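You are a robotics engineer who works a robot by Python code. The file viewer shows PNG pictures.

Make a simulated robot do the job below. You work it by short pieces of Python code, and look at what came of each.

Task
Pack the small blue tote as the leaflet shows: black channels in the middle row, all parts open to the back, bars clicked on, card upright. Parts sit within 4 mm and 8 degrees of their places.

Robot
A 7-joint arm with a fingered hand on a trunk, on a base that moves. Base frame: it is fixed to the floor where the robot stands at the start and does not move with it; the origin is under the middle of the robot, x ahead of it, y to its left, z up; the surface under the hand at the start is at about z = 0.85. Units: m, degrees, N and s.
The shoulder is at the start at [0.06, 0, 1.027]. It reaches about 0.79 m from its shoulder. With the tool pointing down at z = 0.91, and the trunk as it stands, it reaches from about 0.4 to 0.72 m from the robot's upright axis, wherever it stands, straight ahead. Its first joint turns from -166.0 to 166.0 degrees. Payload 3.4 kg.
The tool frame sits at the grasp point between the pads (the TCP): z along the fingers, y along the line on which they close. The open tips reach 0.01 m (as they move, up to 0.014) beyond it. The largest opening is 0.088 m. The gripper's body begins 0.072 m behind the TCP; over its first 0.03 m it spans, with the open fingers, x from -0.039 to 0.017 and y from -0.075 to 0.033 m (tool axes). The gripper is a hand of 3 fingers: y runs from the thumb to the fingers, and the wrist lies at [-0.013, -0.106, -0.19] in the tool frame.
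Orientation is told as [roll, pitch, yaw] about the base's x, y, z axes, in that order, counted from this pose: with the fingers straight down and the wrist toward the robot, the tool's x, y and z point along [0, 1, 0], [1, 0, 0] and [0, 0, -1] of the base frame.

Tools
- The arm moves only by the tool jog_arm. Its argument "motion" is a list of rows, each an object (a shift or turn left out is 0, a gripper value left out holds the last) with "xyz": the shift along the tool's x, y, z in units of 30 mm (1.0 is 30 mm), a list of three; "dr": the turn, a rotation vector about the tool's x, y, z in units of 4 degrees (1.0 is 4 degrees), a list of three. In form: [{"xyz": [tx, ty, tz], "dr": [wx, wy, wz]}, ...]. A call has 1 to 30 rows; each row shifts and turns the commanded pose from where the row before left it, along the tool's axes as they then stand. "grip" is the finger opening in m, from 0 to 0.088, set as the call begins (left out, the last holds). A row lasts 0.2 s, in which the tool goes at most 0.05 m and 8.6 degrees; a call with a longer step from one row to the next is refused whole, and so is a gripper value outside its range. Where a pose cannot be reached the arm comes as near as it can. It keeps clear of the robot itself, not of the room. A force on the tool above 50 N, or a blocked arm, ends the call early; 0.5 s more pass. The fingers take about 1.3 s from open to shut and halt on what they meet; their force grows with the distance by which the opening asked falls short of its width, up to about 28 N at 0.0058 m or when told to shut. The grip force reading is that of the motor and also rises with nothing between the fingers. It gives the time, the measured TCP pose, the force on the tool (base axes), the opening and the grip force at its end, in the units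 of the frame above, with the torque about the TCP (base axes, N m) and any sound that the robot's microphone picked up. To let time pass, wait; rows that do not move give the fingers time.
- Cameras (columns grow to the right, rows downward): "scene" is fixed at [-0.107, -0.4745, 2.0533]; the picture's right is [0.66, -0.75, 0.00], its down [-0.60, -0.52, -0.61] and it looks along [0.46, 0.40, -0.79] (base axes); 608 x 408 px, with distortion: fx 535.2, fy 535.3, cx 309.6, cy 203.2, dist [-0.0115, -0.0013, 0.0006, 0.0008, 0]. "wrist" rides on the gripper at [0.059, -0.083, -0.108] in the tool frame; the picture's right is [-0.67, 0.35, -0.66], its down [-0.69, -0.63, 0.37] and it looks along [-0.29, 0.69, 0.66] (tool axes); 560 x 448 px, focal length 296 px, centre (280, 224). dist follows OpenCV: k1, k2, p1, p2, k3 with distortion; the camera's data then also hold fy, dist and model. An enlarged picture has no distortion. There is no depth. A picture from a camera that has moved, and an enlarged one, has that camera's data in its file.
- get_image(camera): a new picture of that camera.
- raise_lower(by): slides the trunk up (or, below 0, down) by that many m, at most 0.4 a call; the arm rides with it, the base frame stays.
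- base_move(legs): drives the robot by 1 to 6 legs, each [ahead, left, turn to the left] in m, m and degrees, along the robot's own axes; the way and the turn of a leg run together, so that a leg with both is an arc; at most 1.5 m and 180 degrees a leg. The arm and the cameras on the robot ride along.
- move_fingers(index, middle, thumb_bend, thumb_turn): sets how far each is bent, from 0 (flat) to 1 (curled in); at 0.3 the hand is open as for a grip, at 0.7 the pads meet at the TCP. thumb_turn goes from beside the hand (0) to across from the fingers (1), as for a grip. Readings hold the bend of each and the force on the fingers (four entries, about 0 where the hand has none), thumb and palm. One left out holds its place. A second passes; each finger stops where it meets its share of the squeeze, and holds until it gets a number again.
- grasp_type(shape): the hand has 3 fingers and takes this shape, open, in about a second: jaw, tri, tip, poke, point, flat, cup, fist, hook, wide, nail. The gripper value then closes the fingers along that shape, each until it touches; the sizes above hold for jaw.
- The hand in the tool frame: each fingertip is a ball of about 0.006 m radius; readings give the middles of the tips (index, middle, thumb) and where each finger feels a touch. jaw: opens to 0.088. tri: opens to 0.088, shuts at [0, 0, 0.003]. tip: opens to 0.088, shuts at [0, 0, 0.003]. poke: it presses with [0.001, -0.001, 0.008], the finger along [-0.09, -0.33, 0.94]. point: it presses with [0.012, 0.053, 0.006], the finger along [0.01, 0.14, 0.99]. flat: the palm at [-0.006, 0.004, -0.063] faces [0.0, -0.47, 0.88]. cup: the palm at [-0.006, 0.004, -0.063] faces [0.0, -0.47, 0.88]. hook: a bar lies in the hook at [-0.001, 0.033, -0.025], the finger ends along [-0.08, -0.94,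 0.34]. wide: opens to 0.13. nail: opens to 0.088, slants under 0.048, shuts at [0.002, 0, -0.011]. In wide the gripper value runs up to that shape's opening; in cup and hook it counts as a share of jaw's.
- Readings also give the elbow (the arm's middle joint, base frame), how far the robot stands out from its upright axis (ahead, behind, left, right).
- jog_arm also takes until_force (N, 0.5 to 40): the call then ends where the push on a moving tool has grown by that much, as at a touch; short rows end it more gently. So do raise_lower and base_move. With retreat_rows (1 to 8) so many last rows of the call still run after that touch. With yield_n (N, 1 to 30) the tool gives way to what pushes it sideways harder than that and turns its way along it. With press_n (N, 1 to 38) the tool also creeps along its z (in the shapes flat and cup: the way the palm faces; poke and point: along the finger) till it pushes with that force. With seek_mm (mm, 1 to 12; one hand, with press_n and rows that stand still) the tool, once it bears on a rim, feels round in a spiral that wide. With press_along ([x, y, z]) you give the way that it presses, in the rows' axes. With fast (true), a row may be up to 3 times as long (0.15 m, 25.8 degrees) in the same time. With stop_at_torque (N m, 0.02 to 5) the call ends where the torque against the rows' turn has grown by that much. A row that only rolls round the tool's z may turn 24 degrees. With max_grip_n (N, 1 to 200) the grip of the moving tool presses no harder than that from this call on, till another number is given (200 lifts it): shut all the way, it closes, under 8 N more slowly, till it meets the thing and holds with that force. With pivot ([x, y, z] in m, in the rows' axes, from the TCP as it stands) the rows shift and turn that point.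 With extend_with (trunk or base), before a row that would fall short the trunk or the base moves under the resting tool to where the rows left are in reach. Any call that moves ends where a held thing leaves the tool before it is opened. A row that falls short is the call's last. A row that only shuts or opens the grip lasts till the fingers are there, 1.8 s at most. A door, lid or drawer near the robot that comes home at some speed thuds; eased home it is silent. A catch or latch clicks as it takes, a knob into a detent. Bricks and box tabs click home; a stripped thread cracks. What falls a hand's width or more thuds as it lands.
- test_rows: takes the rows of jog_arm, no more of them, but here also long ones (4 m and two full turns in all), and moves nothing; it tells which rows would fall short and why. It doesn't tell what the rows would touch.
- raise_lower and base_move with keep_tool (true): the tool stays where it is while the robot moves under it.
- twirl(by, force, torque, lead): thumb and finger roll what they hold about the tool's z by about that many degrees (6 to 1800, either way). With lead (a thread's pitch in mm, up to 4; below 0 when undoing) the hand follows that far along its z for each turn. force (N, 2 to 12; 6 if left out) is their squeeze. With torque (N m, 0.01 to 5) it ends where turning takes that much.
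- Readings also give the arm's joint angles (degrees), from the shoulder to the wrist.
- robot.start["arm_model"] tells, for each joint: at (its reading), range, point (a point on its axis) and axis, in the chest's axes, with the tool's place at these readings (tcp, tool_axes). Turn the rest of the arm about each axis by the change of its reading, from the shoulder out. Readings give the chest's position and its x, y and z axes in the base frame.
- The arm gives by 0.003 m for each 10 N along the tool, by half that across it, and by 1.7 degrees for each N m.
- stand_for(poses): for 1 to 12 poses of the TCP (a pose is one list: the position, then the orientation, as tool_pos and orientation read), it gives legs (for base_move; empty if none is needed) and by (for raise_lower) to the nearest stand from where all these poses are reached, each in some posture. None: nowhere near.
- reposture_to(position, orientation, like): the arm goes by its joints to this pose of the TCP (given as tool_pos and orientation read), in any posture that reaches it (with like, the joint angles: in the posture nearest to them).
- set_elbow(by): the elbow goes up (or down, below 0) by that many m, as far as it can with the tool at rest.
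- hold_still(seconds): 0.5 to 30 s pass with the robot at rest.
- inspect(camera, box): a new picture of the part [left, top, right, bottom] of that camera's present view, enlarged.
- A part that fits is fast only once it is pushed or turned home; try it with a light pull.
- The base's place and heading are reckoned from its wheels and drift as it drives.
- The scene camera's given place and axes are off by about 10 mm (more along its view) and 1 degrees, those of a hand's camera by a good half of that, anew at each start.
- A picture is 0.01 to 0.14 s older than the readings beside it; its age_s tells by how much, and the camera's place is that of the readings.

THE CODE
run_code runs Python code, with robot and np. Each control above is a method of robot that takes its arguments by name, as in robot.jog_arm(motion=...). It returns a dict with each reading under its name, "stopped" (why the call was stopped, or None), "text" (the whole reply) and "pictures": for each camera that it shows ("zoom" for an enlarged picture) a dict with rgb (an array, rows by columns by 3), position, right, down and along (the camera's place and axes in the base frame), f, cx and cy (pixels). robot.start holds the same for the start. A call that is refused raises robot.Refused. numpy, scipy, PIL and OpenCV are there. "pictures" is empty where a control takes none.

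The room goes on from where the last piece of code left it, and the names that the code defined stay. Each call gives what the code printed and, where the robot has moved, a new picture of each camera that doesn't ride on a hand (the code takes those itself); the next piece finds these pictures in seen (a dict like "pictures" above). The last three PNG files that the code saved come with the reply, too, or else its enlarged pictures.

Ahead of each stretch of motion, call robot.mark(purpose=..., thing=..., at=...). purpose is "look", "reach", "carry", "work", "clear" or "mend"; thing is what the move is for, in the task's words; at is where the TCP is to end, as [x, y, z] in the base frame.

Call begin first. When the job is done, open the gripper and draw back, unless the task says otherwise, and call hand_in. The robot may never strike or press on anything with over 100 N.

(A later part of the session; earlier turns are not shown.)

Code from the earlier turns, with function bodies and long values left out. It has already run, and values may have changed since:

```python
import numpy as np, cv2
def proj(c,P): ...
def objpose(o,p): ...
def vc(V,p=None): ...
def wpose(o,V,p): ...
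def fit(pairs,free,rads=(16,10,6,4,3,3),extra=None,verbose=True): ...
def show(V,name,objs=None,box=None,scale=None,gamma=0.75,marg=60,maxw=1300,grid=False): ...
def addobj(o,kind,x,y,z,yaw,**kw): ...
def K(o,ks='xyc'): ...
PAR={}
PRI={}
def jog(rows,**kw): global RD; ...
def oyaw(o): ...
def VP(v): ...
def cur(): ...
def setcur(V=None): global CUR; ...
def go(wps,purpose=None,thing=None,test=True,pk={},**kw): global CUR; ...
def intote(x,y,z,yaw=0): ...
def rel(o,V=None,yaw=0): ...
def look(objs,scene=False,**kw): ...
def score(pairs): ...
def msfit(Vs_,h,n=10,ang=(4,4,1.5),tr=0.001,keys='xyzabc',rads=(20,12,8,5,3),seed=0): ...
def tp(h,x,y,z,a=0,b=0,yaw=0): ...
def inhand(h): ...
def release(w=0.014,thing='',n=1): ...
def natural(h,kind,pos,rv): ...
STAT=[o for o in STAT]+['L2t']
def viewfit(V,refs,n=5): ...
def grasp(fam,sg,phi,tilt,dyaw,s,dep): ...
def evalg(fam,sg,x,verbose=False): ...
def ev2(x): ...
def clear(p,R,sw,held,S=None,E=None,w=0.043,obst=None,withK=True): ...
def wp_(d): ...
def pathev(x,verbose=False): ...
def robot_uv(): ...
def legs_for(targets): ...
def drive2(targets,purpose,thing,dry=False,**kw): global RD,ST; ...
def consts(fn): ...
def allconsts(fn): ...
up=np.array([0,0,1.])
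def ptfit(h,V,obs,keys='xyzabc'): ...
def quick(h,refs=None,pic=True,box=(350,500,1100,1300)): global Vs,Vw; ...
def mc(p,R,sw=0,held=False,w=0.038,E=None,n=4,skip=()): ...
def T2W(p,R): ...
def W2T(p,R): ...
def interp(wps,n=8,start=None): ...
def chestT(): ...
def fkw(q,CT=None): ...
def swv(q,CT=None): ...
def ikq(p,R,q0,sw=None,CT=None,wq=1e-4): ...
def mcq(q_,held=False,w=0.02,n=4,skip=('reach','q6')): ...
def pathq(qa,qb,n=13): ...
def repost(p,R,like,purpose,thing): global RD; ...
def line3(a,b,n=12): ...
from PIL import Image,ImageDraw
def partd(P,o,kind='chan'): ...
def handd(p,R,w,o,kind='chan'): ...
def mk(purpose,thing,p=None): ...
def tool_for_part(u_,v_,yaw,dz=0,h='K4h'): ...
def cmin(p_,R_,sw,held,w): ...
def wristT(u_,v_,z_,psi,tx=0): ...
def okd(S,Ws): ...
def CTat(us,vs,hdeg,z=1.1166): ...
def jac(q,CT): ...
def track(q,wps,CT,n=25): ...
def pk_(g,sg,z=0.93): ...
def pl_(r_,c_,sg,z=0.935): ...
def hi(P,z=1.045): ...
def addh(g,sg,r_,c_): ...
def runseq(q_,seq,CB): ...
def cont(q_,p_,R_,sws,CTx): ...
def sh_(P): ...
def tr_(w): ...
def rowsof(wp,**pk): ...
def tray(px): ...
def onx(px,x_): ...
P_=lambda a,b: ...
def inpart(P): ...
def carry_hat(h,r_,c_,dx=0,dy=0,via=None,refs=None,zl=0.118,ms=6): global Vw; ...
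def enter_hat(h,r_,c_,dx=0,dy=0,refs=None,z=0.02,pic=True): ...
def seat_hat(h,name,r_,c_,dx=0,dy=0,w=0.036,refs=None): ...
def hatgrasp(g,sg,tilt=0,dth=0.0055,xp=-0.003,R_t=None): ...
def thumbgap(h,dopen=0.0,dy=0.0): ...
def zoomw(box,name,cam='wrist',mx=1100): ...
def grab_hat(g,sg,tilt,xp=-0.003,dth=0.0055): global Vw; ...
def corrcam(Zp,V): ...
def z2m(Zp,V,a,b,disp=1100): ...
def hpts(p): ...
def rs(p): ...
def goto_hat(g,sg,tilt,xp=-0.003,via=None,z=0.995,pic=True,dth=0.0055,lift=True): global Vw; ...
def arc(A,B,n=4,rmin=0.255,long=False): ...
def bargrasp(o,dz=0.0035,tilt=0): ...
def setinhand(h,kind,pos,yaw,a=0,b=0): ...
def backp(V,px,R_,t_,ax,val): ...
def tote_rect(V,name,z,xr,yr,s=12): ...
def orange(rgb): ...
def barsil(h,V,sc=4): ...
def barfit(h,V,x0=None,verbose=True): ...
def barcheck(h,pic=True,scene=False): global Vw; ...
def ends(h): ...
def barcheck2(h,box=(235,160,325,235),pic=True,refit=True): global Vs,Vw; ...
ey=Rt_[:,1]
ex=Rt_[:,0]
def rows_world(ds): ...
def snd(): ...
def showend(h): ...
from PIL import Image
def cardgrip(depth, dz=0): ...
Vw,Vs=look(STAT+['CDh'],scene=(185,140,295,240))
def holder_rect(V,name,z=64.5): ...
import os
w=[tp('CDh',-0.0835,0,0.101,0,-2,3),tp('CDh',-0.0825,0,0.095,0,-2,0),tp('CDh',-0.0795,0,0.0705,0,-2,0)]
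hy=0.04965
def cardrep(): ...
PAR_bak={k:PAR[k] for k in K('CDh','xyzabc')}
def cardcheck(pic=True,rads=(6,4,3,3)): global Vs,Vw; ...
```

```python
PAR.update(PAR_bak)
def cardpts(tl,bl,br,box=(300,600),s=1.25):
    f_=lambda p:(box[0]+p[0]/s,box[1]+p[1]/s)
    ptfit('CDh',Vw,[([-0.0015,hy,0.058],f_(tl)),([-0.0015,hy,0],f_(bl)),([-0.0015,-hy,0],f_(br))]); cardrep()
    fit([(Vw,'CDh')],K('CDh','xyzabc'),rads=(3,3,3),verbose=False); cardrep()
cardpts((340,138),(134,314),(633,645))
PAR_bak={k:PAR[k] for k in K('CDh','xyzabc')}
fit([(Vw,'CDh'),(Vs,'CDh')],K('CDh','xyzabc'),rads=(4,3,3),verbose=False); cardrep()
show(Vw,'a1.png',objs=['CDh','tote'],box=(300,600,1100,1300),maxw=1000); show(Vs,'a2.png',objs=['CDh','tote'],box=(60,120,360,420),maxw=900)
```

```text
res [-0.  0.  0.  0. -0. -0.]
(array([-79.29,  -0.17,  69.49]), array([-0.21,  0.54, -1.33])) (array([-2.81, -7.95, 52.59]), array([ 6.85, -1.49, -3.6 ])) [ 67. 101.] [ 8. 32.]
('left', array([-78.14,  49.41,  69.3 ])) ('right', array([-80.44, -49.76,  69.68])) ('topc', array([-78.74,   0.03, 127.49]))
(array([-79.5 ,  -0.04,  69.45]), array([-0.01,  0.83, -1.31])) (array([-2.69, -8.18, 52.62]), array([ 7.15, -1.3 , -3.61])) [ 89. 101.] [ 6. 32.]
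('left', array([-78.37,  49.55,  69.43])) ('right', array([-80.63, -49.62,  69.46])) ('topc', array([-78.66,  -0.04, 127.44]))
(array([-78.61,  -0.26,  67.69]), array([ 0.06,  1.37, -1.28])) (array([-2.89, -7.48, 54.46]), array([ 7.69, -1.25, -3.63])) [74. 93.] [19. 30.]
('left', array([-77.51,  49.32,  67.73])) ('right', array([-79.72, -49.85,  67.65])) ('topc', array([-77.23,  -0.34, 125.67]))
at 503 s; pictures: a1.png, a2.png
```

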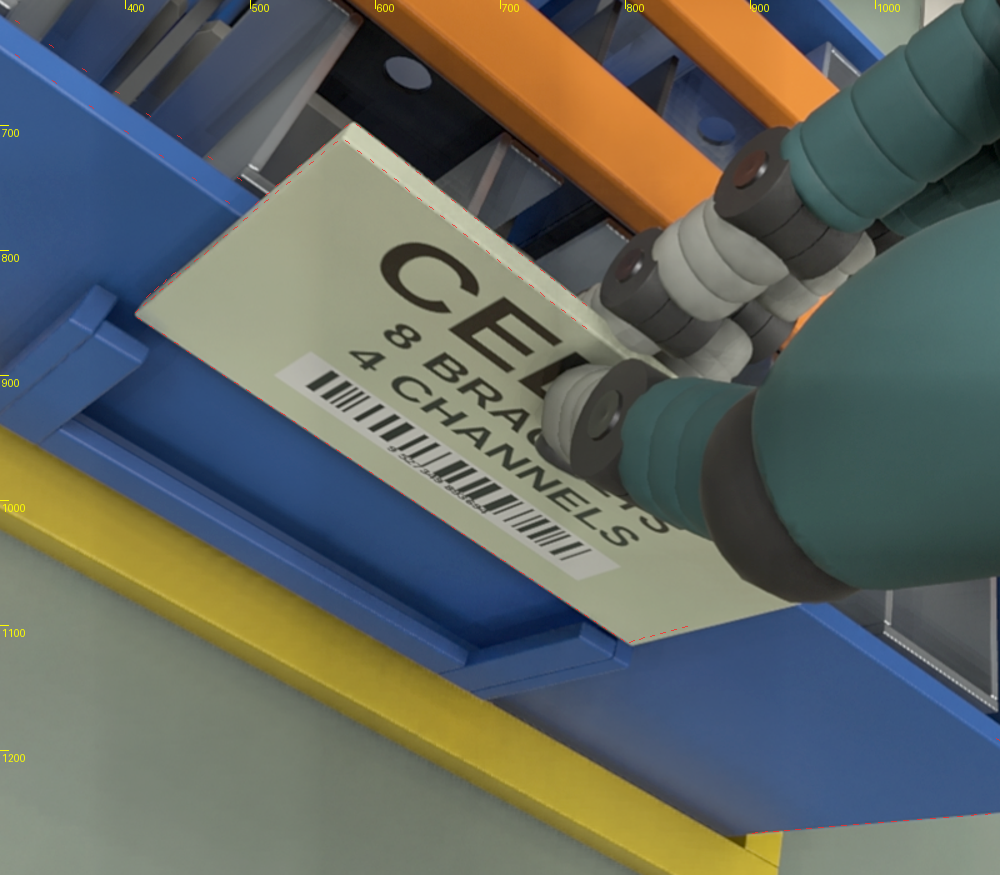

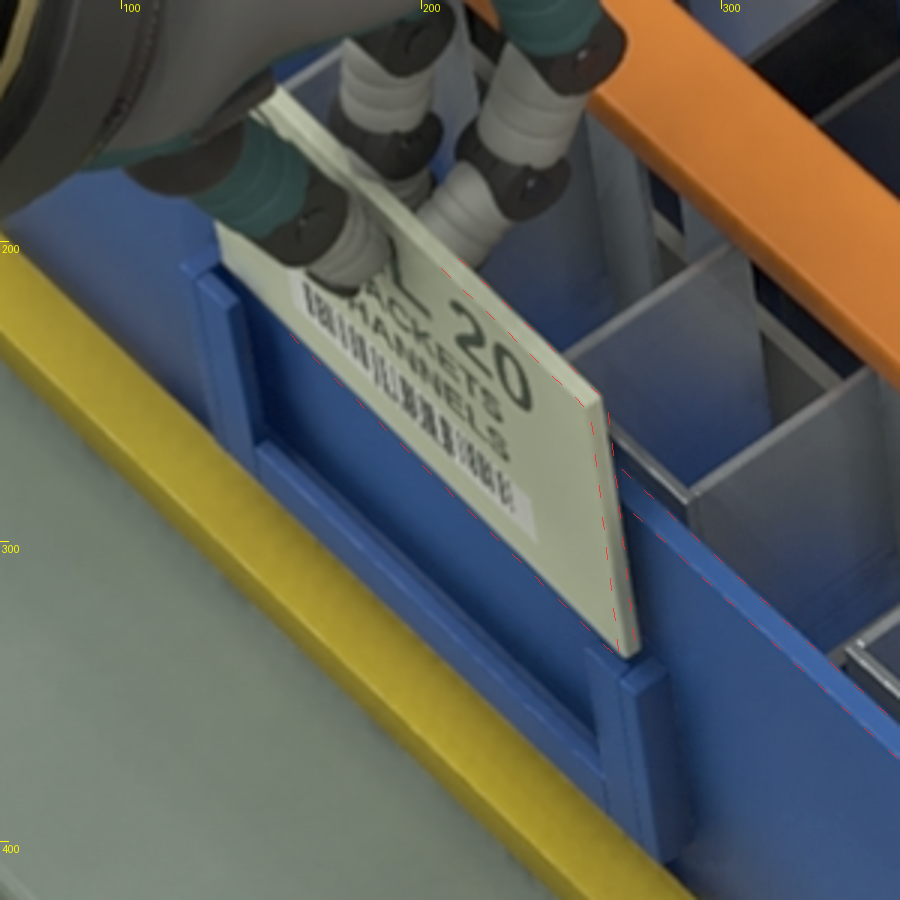

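```python
for k in PAR_bak: PAR[k]=0.6*PAR_bak[k]+0.4*PAR[k]
cardrep()
r=go([tp('CDh',-0.0761,0,0.0678,0,-3.3,0.2)],'carry','card',pk=dict(v=0.001,w=1.2,acc=0.001,rnd=0.0005,vend=0.001),until_force=3)
PAR_bak={k:PAR[k] for k in K('CDh','xyzabc')}
def cardcorners(V):
    im=V['rgb'].astype(int); R_,G_,B_=im[...,0],im[...,1],im[...,2]
    m=((G_-B_>12)&(G_-R_>-2)&(G_-R_<14)&(G_>110)).astype(np.uint8)
    m[:660]=0; m[1160:]=0; m[:,:370]=0; m[:,1000:]=0
    m=cv2.morphologyEx(m,cv2.MORPH_OPEN,np.ones((3,3),np.uint8))
    n,lab,st,_=cv2.connectedComponentsWithStats(m); i=lab[790,520]
    ys,xs=np.nonzero(lab==i)
    g=lambda d:(lambda j:(xs[j]+0.0,ys[j]+0.0))(np.argmax(xs*d[0]+ys*d[1]))
    return g((0,-1)),g((-1,0)),g((0.15,1))
def cardcheck(pic=True):
    global Vw,Vs
    Vw,Vs=look(STAT+['CDh'],scene=(205,155,285,235))
    viewfit(Vw,['tote','B1t','B2t']); setcur(Vw)
    tl,bl,br=cardcorners(Vw); print(tl,bl,br)
    ptfit('CDh',Vw,[([0.0015,hy,0.058],tl),([-0.0015,hy,0],bl),([-0.0015,-hy,0],br)])
    fit([(Vw,'CDh')],K('CDh','xyzabc'),rads=(4,3,3),verbose=False); cardrep()
    if pic: show(Vw,'a1.png',objs=['CDh','tote'],box=(300,600,1100,1300),maxw=1000); show(Vs,'a2.png',objs=['CDh'],box=(60,120,360,420),maxw=900)
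cardcheck()
```

```text
(array([-79.15,  -0.13,  68.74]), array([ 0.02,  1.04, -1.3 ])) (array([-2.77, -7.9 , 53.35]), array([ 7.37, -1.28, -3.62])) [ 84. 100.] [11. 31.]
('left', array([-78.02,  49.46,  68.75])) ('right', array([-80.27, -49.71,  68.73])) ('topc', array([-78.09,  -0.16, 126.73]))
stopped None t 504.1 world [430.9 237.1 972.3] ori [  1.84 -10.65 -10.45] F [-0.6, 0.8, 0.3] T [0.03, 0.05, 0.0] w 0.0002 9.1 ff [6.5, 2.2, 0.0, 0.0, 9.1, 0.0] q [-0.4, 10.3, -57.2, 139.3, 91.4, 44.5, -126.9] chest 1.1175 {'touch': [[0.0047, 0.0005, 0.0008], [-0.0096, -0.0005, 0.0024], [0.0009, -0.0031, 0.003]]}
  rows 5 miss [-1.21 -2.94  0.34] [ 0.08 -0.06  0.2 ]
(np.float64(579.0), np.float64(698.0)) (np.float64(415.0), np.float64(847.0)) (np.float64(818.0), np.float64(1119.0))
res [-0. -0.  0.  0. -0. -0.]
(array([-77.44,  -0.51,  69.76]), array([-0.62, -5.41, -0.48])) (array([-2.85, -8.27, 49.99]), array([ 5.06, -2.05, -2.9 ])) [51. 99.] [ 8. 30.]
('left', array([-77.  ,  49.09,  69.24])) ('right', array([-77.89, -50.1 ,  70.27])) ('topc', array([-82.91,   0.14, 127.49]))
at 504 s; pictures: scene, a1.png, a2.png
```

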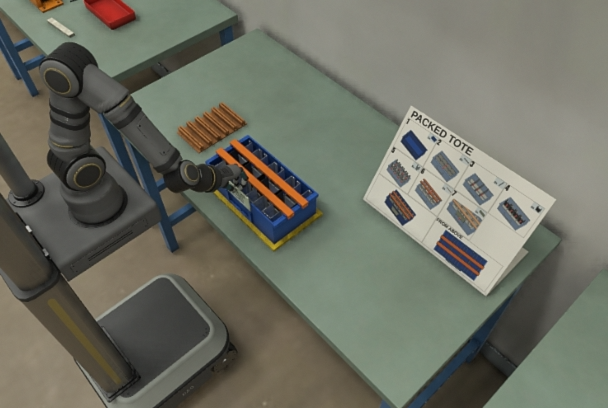

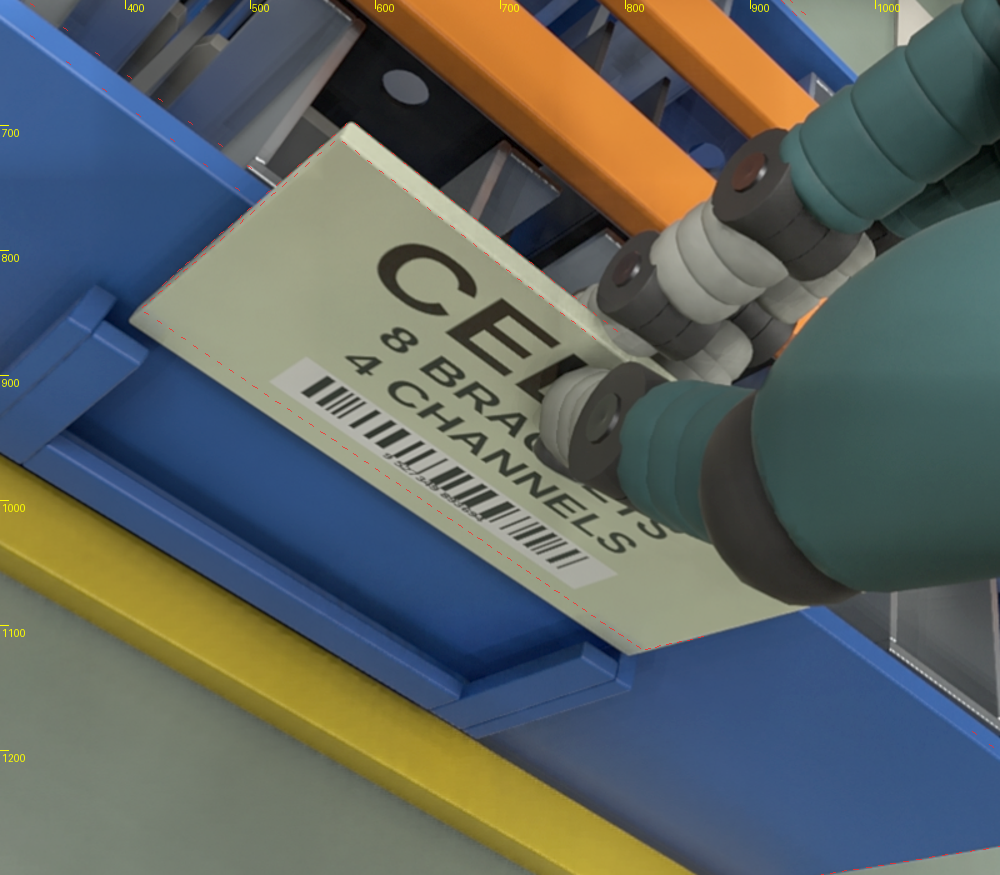

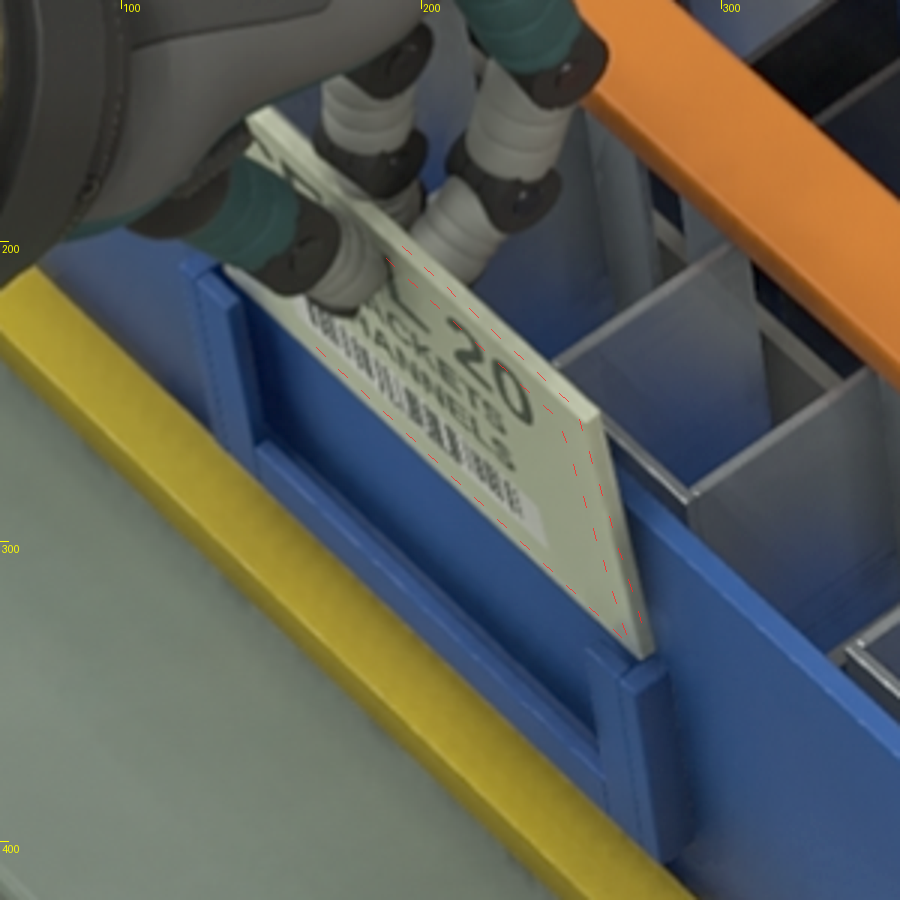

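```python
PAR.update(PAR_bak)
cardpts((338,139),(129,319),(628,655))
PAR_bak={k:PAR[k] for k in K('CDh','xyzabc')}
fit([(Vw,'CDh'),(Vs,'CDh')],K('CDh','xyzabc'),rads=(4,3,3),verbose=False); cardrep()
print((cur()[0]*1000).round(2), score([(Vw,'tote')]), score([(Vw,'B1t')]))
show(Vw,'a1.png',objs=['CDh','tote'],box=(300,600,1100,1300),maxw=1000)
holder_rect(Vw,'a2.png')
for n in ('t1.png','t2.png'): os.remove(n)
```

```text
res [-0. -0.  0.  0. -0. -0.]
(array([-77.81,  -0.37,  66.6 ]), array([-0.02, -2.77, -0.22])) (array([-2.83, -9.21, 53.02]), array([ 7.72, -1.51, -3.07])) [ 39. 102.] [ 6. 31.]
('left', array([-77.62,  49.23,  66.58])) ('right', array([-78.01, -49.97,  66.62])) ('topc', array([-80.62,  -0.34, 124.53]))
(array([-78.44,  -0.16,  67.16]), array([ 0.1 , -2.26,  0.03])) (array([-2.64, -9.73, 52.36]), array([ 8.25, -1.37, -3.31])) [ 85. 104.] [ 5. 31.]
('left', array([-78.47,  49.44,  67.25])) ('right', array([-78.41, -49.76,  67.07])) ('topc', array([-80.73,  -0.26, 125.12]))
(array([-77.54,  -0.43,  65.64]), array([ 0.03, -1.74, -0.01])) (array([-2.92, -9.11, 54.02]), array([ 8.76, -1.46, -3.26])) [ 76. 102.] [19. 30.]
('left', array([-77.53,  49.17,  65.67])) ('right', array([-77.55, -50.03,  65.61])) ('topc', array([-79.3 ,  -0.47, 123.61]))
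[431.85 239.58 970.7 ] (np.float64(84.21941858279808), 200) (np.float64(54.672412241545516), 99)
t1.png cam in tote [-170.   66.  219.]
t2.png cam in tote [-170.   66.  219.]
at 504 s; pictures: a1.png, a2.png
```

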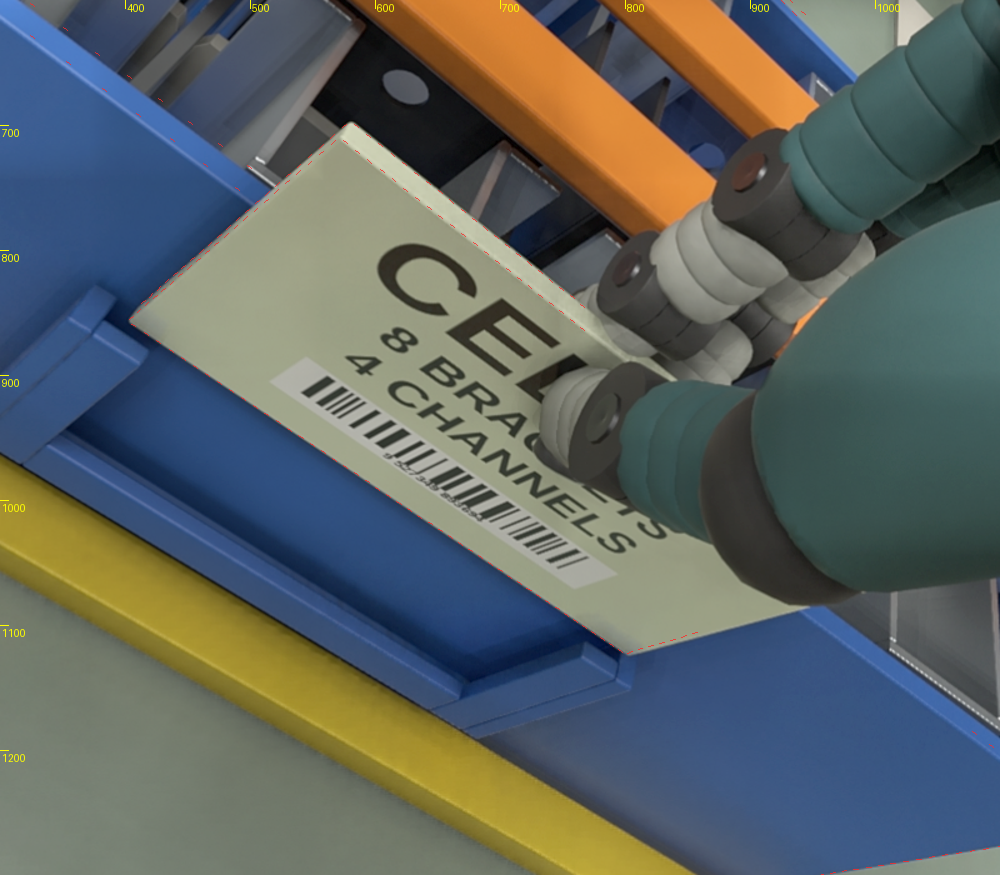

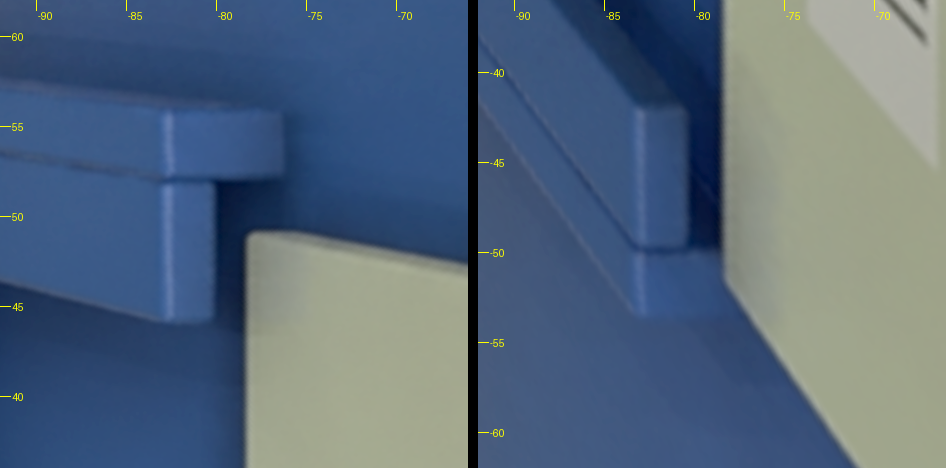

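```python
vp=VP(Vw['id']); print(vp,[round(PAR[k],5) for k in vp],[PRI.get(k) for k in vp])
refs=['tote','B1t','B2t','G6t','G7t','G3t']
base={k:PAR[k] for k in vp}; best=[]
rng=np.random.default_rng(0)
for i in range(24):
    for j,k in enumerate(vp): PAR[k]=base[k]+(rng.normal()*(0.0015 if k[-1] in 'xyz' else 0.002) if i else 0)
    fit([(Vw,o) for o in refs],vp,rads=(6,4,3,3),verbose=False)
    s=score([(Vw,o) for o in refs]); best.append((s[0],s[1],{k:PAR[k] for k in vp}))
best.sort(key=lambda b:-b[0]); print([(round(b[0]),b[1]) for b in best]); PAR.update(best[0][2]); print([round(PAR[k],5) for k in vp])
setcur(Vw); print((cur()[0]*1000).round(2))
PAR.update(PAR_bak); cardrep()
fit([(Vw,'CDh'),(Vs,'CDh')],K('CDh','xyzabc'),rads=(4,3,3),verbose=False); cardrep()
show(Vw,'a1.png',objs=['CDh']+refs,box=(0,200,1300,1344),maxw=1200)
holder_rect(Vw,'a2.png')
for n in ('t1.png','t2.png'): os.remove(n)
```

```text
['v175.0', 'v175.1', 'v175.2', 'v175.3', 'v175.4', 'v175.5'] [0.00093, 0.00246, -0.00162, 0.00136, 0.00344, -0.00113] [(0, 0.0015), (0, 0.0015), (0, 0.0015), (0, np.float64(0.002617993877991494)), (0, np.float64(0.002617993877991494)), (0, np.float64(0.002617993877991494))]
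[(354, 643), (317, 644), (310, 635), (310, 637), (306, 643), (300, 640), (278, 636), (277, 636), (270, 636), (267, 636), (262, 632), (261, 638), (259, 632), (252, 628), (243, 627), (237, 649), (187, 645), (183, 645), (170, 639), (149, 642), (131, 631), (131, 631), (94, 637), (79, 633)]
[0.00058, 0.00158, -0.00015, 0.0002, 0.00016, 0.00139]
[431.51 238.7  972.16]
(array([-78.49,  -1.12,  68.63]), array([ 0.06, -2.45,  0.18])) (array([-2.64, -9.73, 52.36]), array([ 8.25, -1.37, -3.31])) [ 85. 104.] [17. 31.]
('left', array([-78.65,  48.48,  68.68])) ('right', array([-78.34, -50.72,  68.57])) ('topc', array([-80.97,  -1.18, 126.57]))
(array([-78.05,  -1.34,  67.88]), array([-0.08, -2.2 ,  0.07])) (array([-2.86, -9.42, 53.17]), array([ 8.5 , -1.54, -3.22])) [ 82. 103.] [24. 30.]
('left', array([-78.11,  48.26,  67.81])) ('right', array([-77.98, -50.94,  67.96])) ('topc', array([-80.27,  -1.26, 125.84]))
t1.png cam in tote [-171.   65.  220.]
t2.png cam in tote [-171.   65.  220.]
at 504 s; pictures: a1.png, a2.png
```

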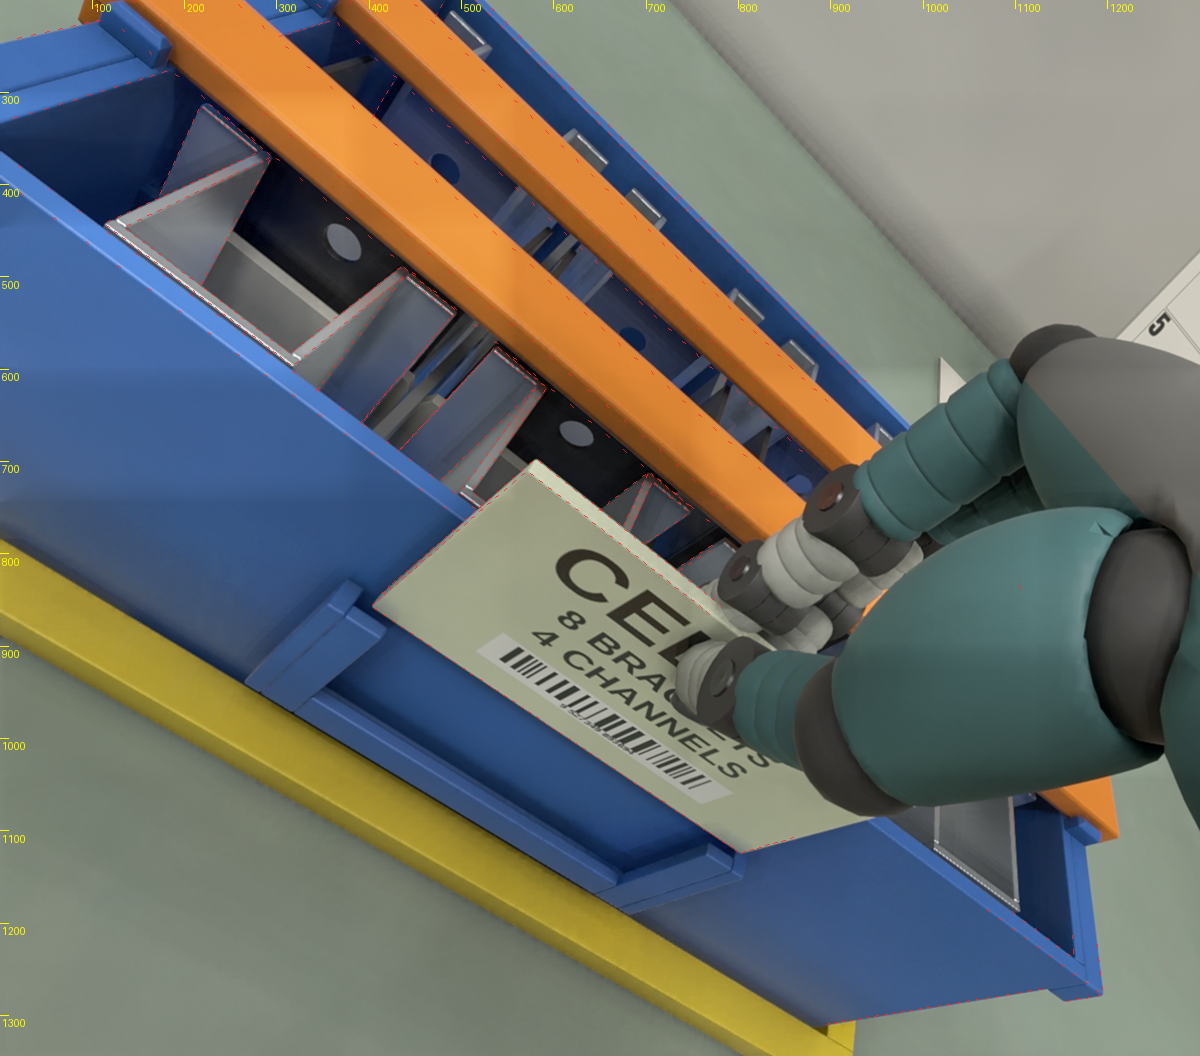

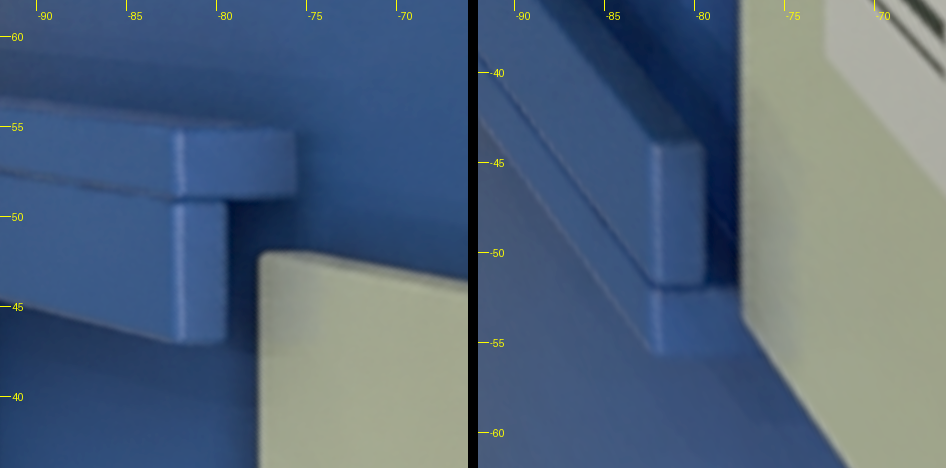

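```python
PAR_bak={k:PAR[k] for k in K('CDh','xyzabc')}
ds=[0.0005*ex+0.0004*ey-0.0002*up,0.0005*ex+0.0004*ey-0.0005*up]+[-0.001*up]*4+[-0.0016*up]*5
mk('carry','card',cur()[0]+np.sum(ds,0))
jog(rows_world(ds),until_force=2.5); snd(); setcur()
def viewfit2(V,refs=['tote','B1t','B2t','G6t','G7t','G3t'],n=16):
    vp=VP(V['id']); base={k:PAR[k] for k in vp}; best=[]; rng=np.random.default_rng(0)
    for i in range(n):
        for j,k in enumerate(vp): PAR[k]=base[k]+(rng.normal()*(0.001 if j<3 else 0.001) if i else 0)
        fit([(V,o) for o in refs],vp,rads=(8,5,3,3),verbose=False)
        s=score([(V,o) for o in refs]); best.append((s[0],s[1],{k:PAR[k] for k in vp}))
    best.sort(key=lambda b:-b[0]); print([(round(b[0]),b[1]) for b in best[:4]]); PAR.update(best[0][2]); setcur(V)
Vw,Vs=look(STAT+['CDh'],scene=(205,155,285,235))
viewfit2(Vw); cardrep()
show(Vw,'a1.png',objs=['CDh','tote'],box=(300,600,1100,1300),maxw=1000); show(Vs,'a2.png',objs=['CDh'],box=(60,120,360,420),maxw=900)
```

```text
stopped None t 506.7 world [431.9 239.6 958.7] ori [  1.88 -10.72 -10.32] F [-0.3, 0.4, -0.4] T [-0.04, -0.02, -0.02] w 0.0002 8.5 ff [6.0, 2.3, 0.0, 0.1, 8.7, 0.0] q [1.1, 14.3, -55.6, 139.7, 96.2, 47.0, -130.7] chest 1.1175 {'touch': [[0.0054, 0.0002, 0.0004], [-0.0086, 0.0001, 0.0019], [0.0009, -0.0033, 0.0032]]}
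{} []
[(341, 631), (341, 631), (341, 631), (341, 631)]
(array([-77.64,  -0.03,  54.71]), array([-0.03, -2.25,  0.1 ])) (array([-2.86, -9.42, 53.17]), array([ 8.5 , -1.54, -3.22])) [ 43. 103.] [24. 30.]
('left', array([-77.73,  49.57,  54.68])) ('right', array([-77.56, -49.63,  54.74])) ('topc', array([-79.92,  -0.  , 112.67]))
at 507 s; pictures: scene, a1.png, a2.png
```

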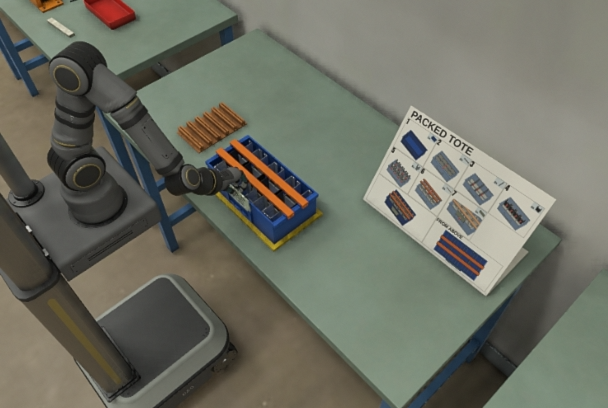

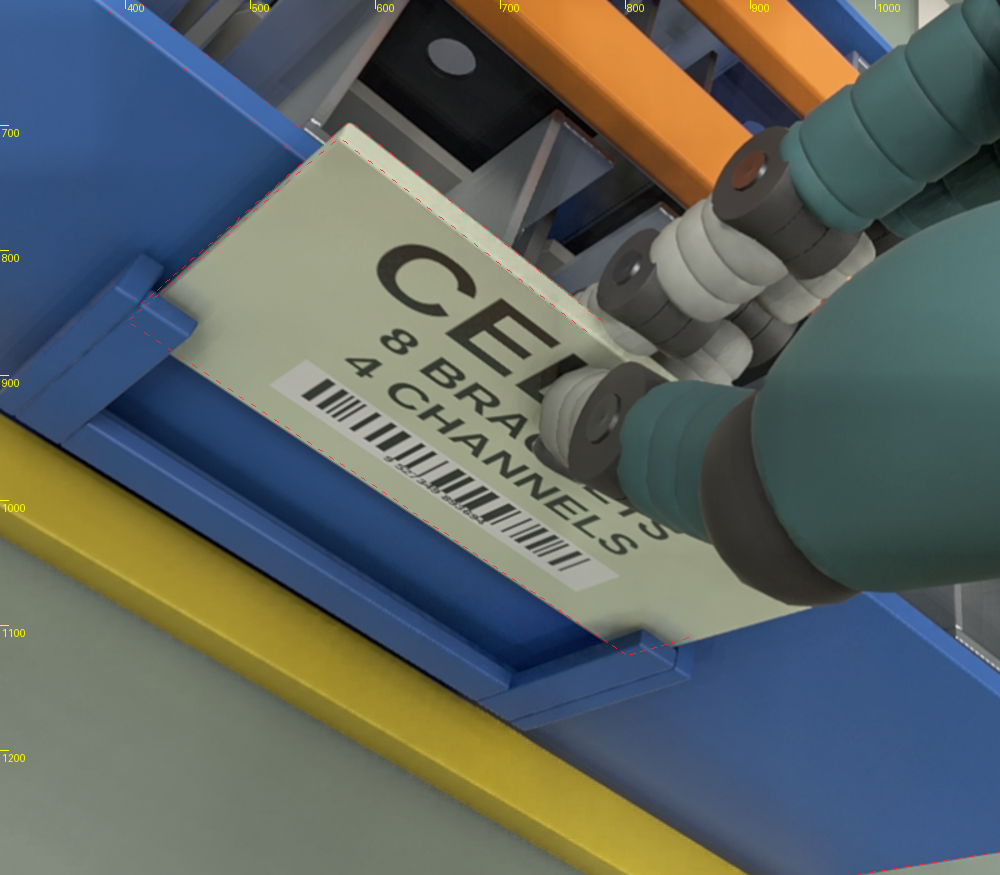

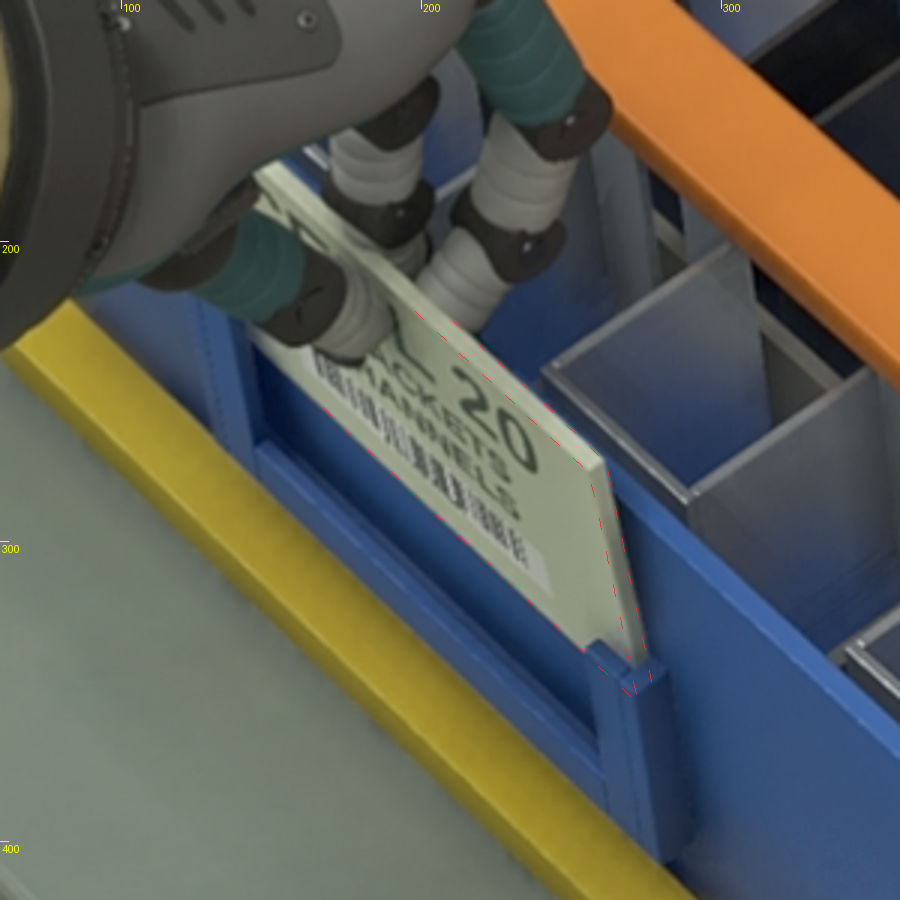

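```python
release(0.012,'card'); snd(); setcur()
Rt_,tt_=intote(-0.078,0,0.026)
addobj('CDt','card',tt_[0],tt_[1],0.026,oyaw('tote')); PAR['CDt.c']=PAR['tote.c']
Vw,Vs=look(STAT+['CDt'],scene=(205,155,285,235))
viewfit2(Vw,n=4)
show(Vw,'a1.png',objs=['CDt','tote'],box=(200,600,1100,1300),maxw=1000); show(Vs,'a2.png',objs=['CDt'],box=(60,120,360,420),maxw=900)
```

```text
stopped None t 508.1 world [431.9 239.6 958.7] ori [  1.87 -10.74 -10.3 ] F [-0.4, 1.0, 0.9] T [0.0, 0.0, 0.01] w 0.0107 0.0 ff [0.0, 0.1, 0.0, 0.1, 0.0, 0.0] q [1.1, 14.3, -55.6, 139.7, 96.2, 47.0, -130.8] chest 1.1175 {'mean force': [-0.08, -0.32, -0.15]}
{} []
[(383, 682), (382, 682), (353, 678), (338, 676)]
at 508 s; pictures: scene, a1.png, a2.png
```

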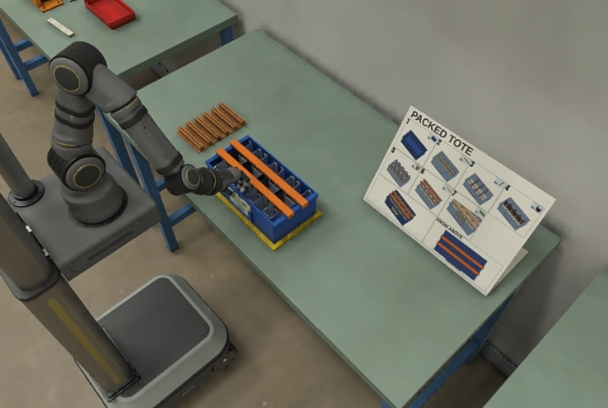

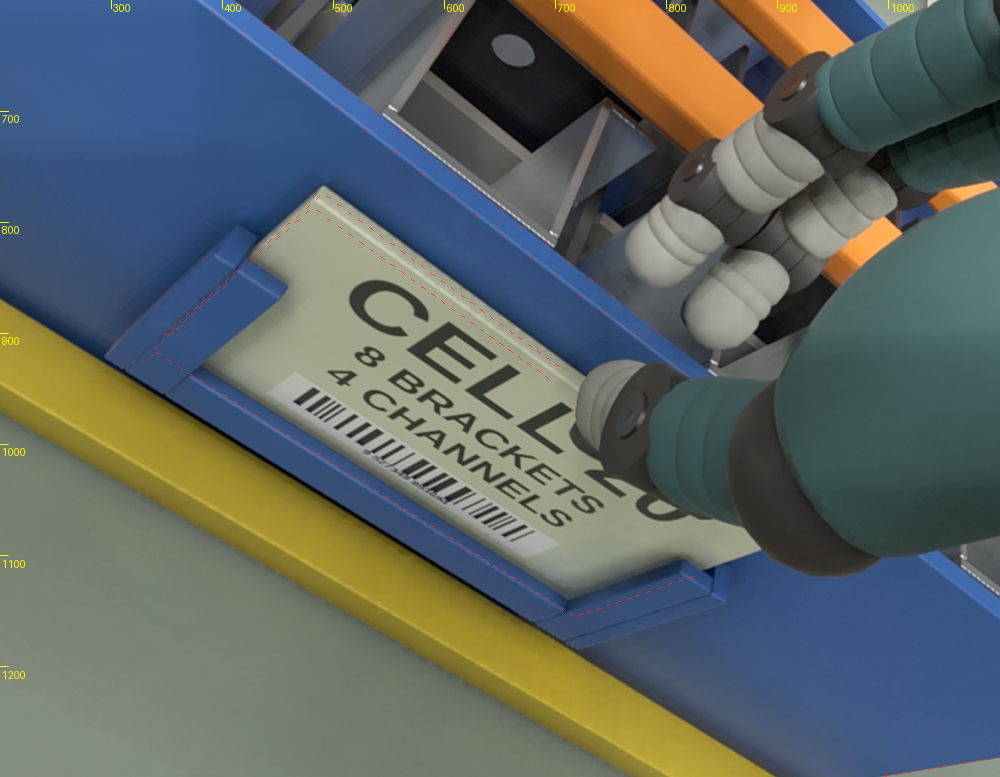

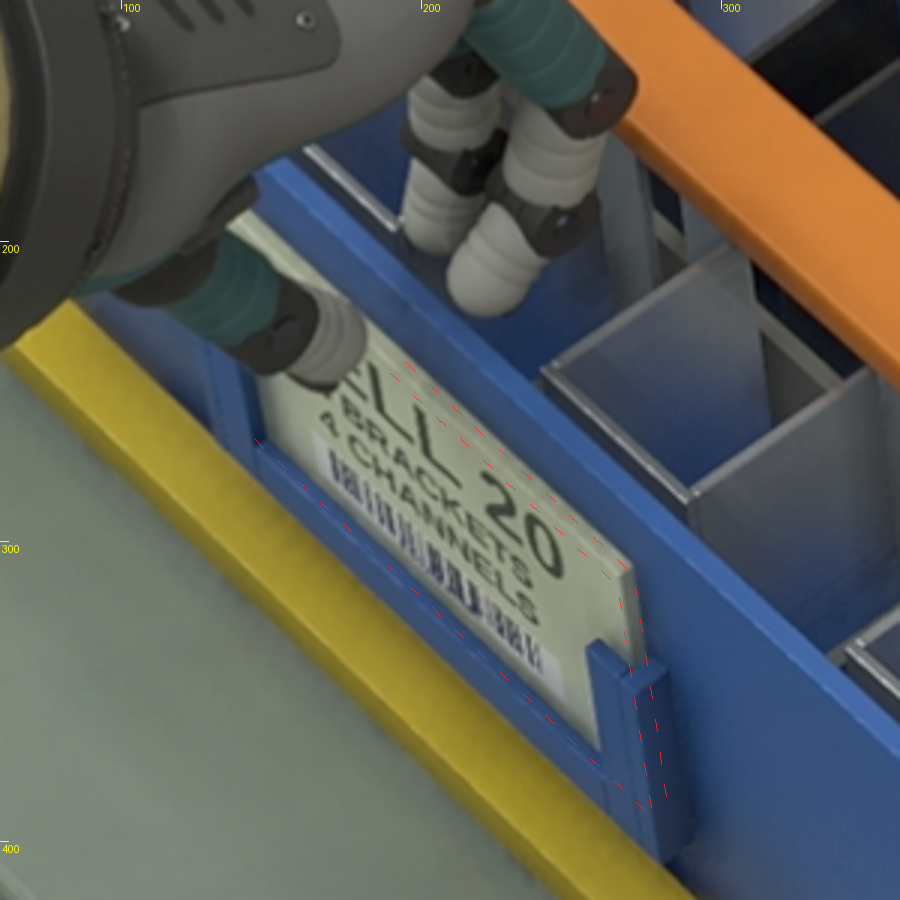

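```python
for rads in [(6,4,3,3)]:
    fit([(Vw,'CDt'),(Vs,'CDt')],K('CDt','xyza'),rads=rads,verbose=False); print(rel('CDt'),score([(Vw,'CDt')]),score([(Vs,'CDt')]))
Rt_,tt_=objpose('tote',PAR)
def wall_rect(V,name,x,yr,zr,s=9):
    c=vc(V); Y,Zz=np.meshgrid(np.arange(yr[1],yr[0],-1/s),np.arange(zr[1],zr[0],-1/s))
    P=np.c_[np.full(Y.size,x),Y.ravel(),Zz.ravel()]/1000@Rt_.T+tt_
    uv=proj(c,P)[:,:2].astype(np.float32)
    im=cv2.remap(c['rgb'],uv[:,0].reshape(Y.shape),uv[:,1].reshape(Y.shape),cv2.INTER_CUBIC)
    im=Image.fromarray((255*(im/255.)**0.7).astype(np.uint8)); d_=ImageDraw.Draw(im)
    for yy in range(int(np.ceil(yr[0]/10))*10,int(yr[1]),10): d_.line([((yr[1]-yy)*s,0),((yr[1]-yy)*s,10)],fill='yellow'); d_.text(((yr[1]-yy)*s+2,10),str(yy),fill='yellow')
    for zz in range(int(np.ceil(zr[0]/5))*5,int(zr[1]),5): d_.line([(0,(zr[1]-zz)*s),(10,(zr[1]-zz)*s)],fill='yellow'); d_.text((12,(zr[1]-zz)*s-5),str(zz),fill='yellow')
    im.save(name)
wall_rect(Vw,'a1.png',-79.3,(-65,65),(10,105)); wall_rect(Vs,'a2.png',-79.3,(-65,65),(10,105))
```

```text
(array([-73.96,   0.68,  22.37]), array([-0.2, -0. , -0. ])) (0, 0) (0, 0)
at 508 s; pictures: a1.png, a2.png
```

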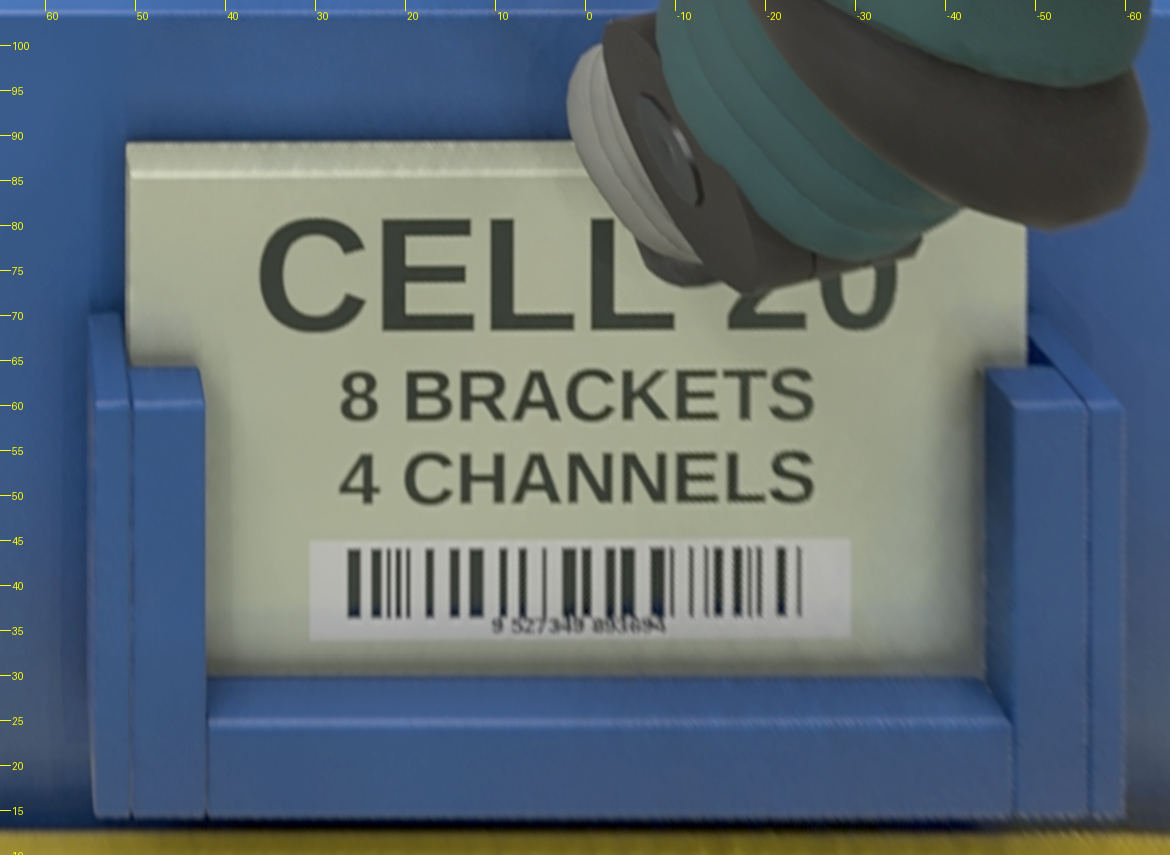

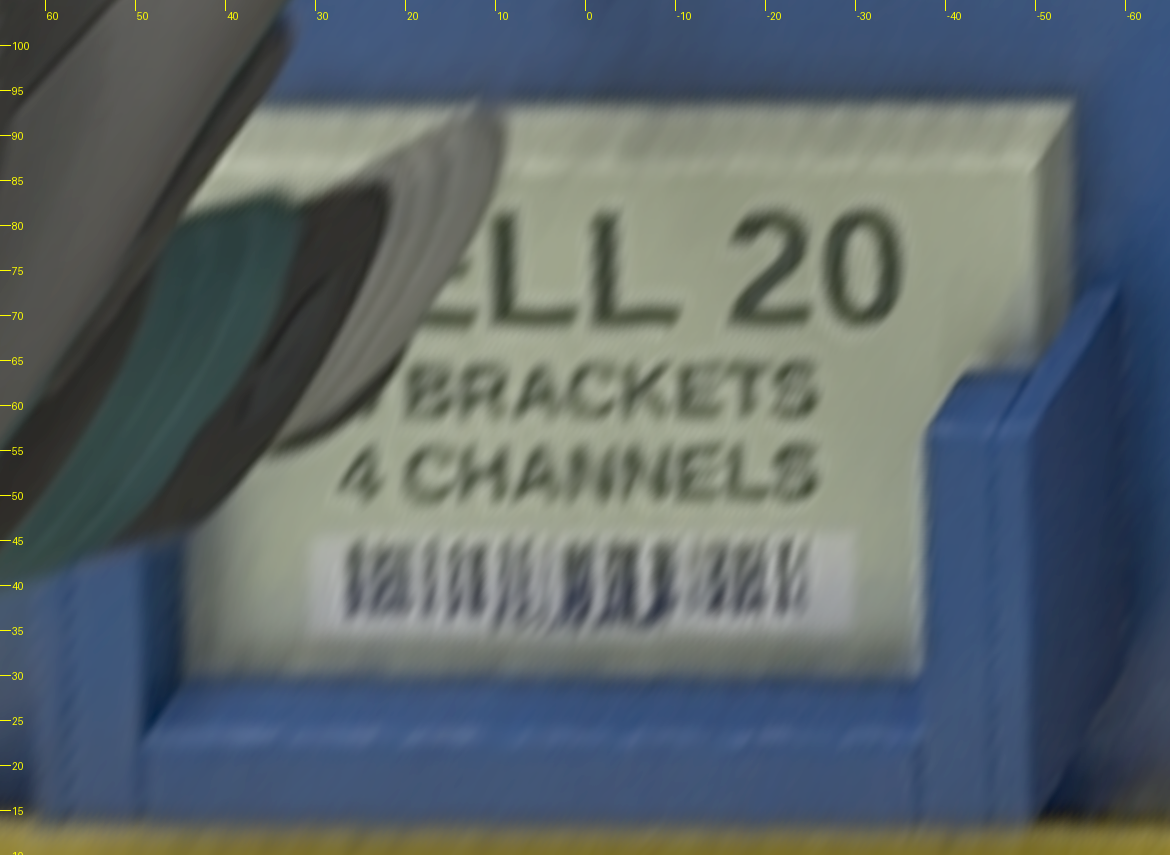

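```python
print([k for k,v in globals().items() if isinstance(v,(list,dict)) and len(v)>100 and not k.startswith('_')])
z=robot.inspect(camera='scene',box=[360,100,560,300])['pictures']['zoom']['rgb']; Image.fromarray(z).resize((z.shape[1]*2,z.shape[0]*2),Image.LANCZOS).save('a1.png')
z=robot.inspect(camera='scene',box=[435,185,500,240])['pictures']['zoom']['rgb']; Image.fromarray(z).resize((z.shape[1]*2,z.shape[0]*2),Image.LANCZOS).save('a2.png')
```

```text
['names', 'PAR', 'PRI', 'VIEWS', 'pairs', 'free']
at 508 s; pictures: a1.png, a2.png
```

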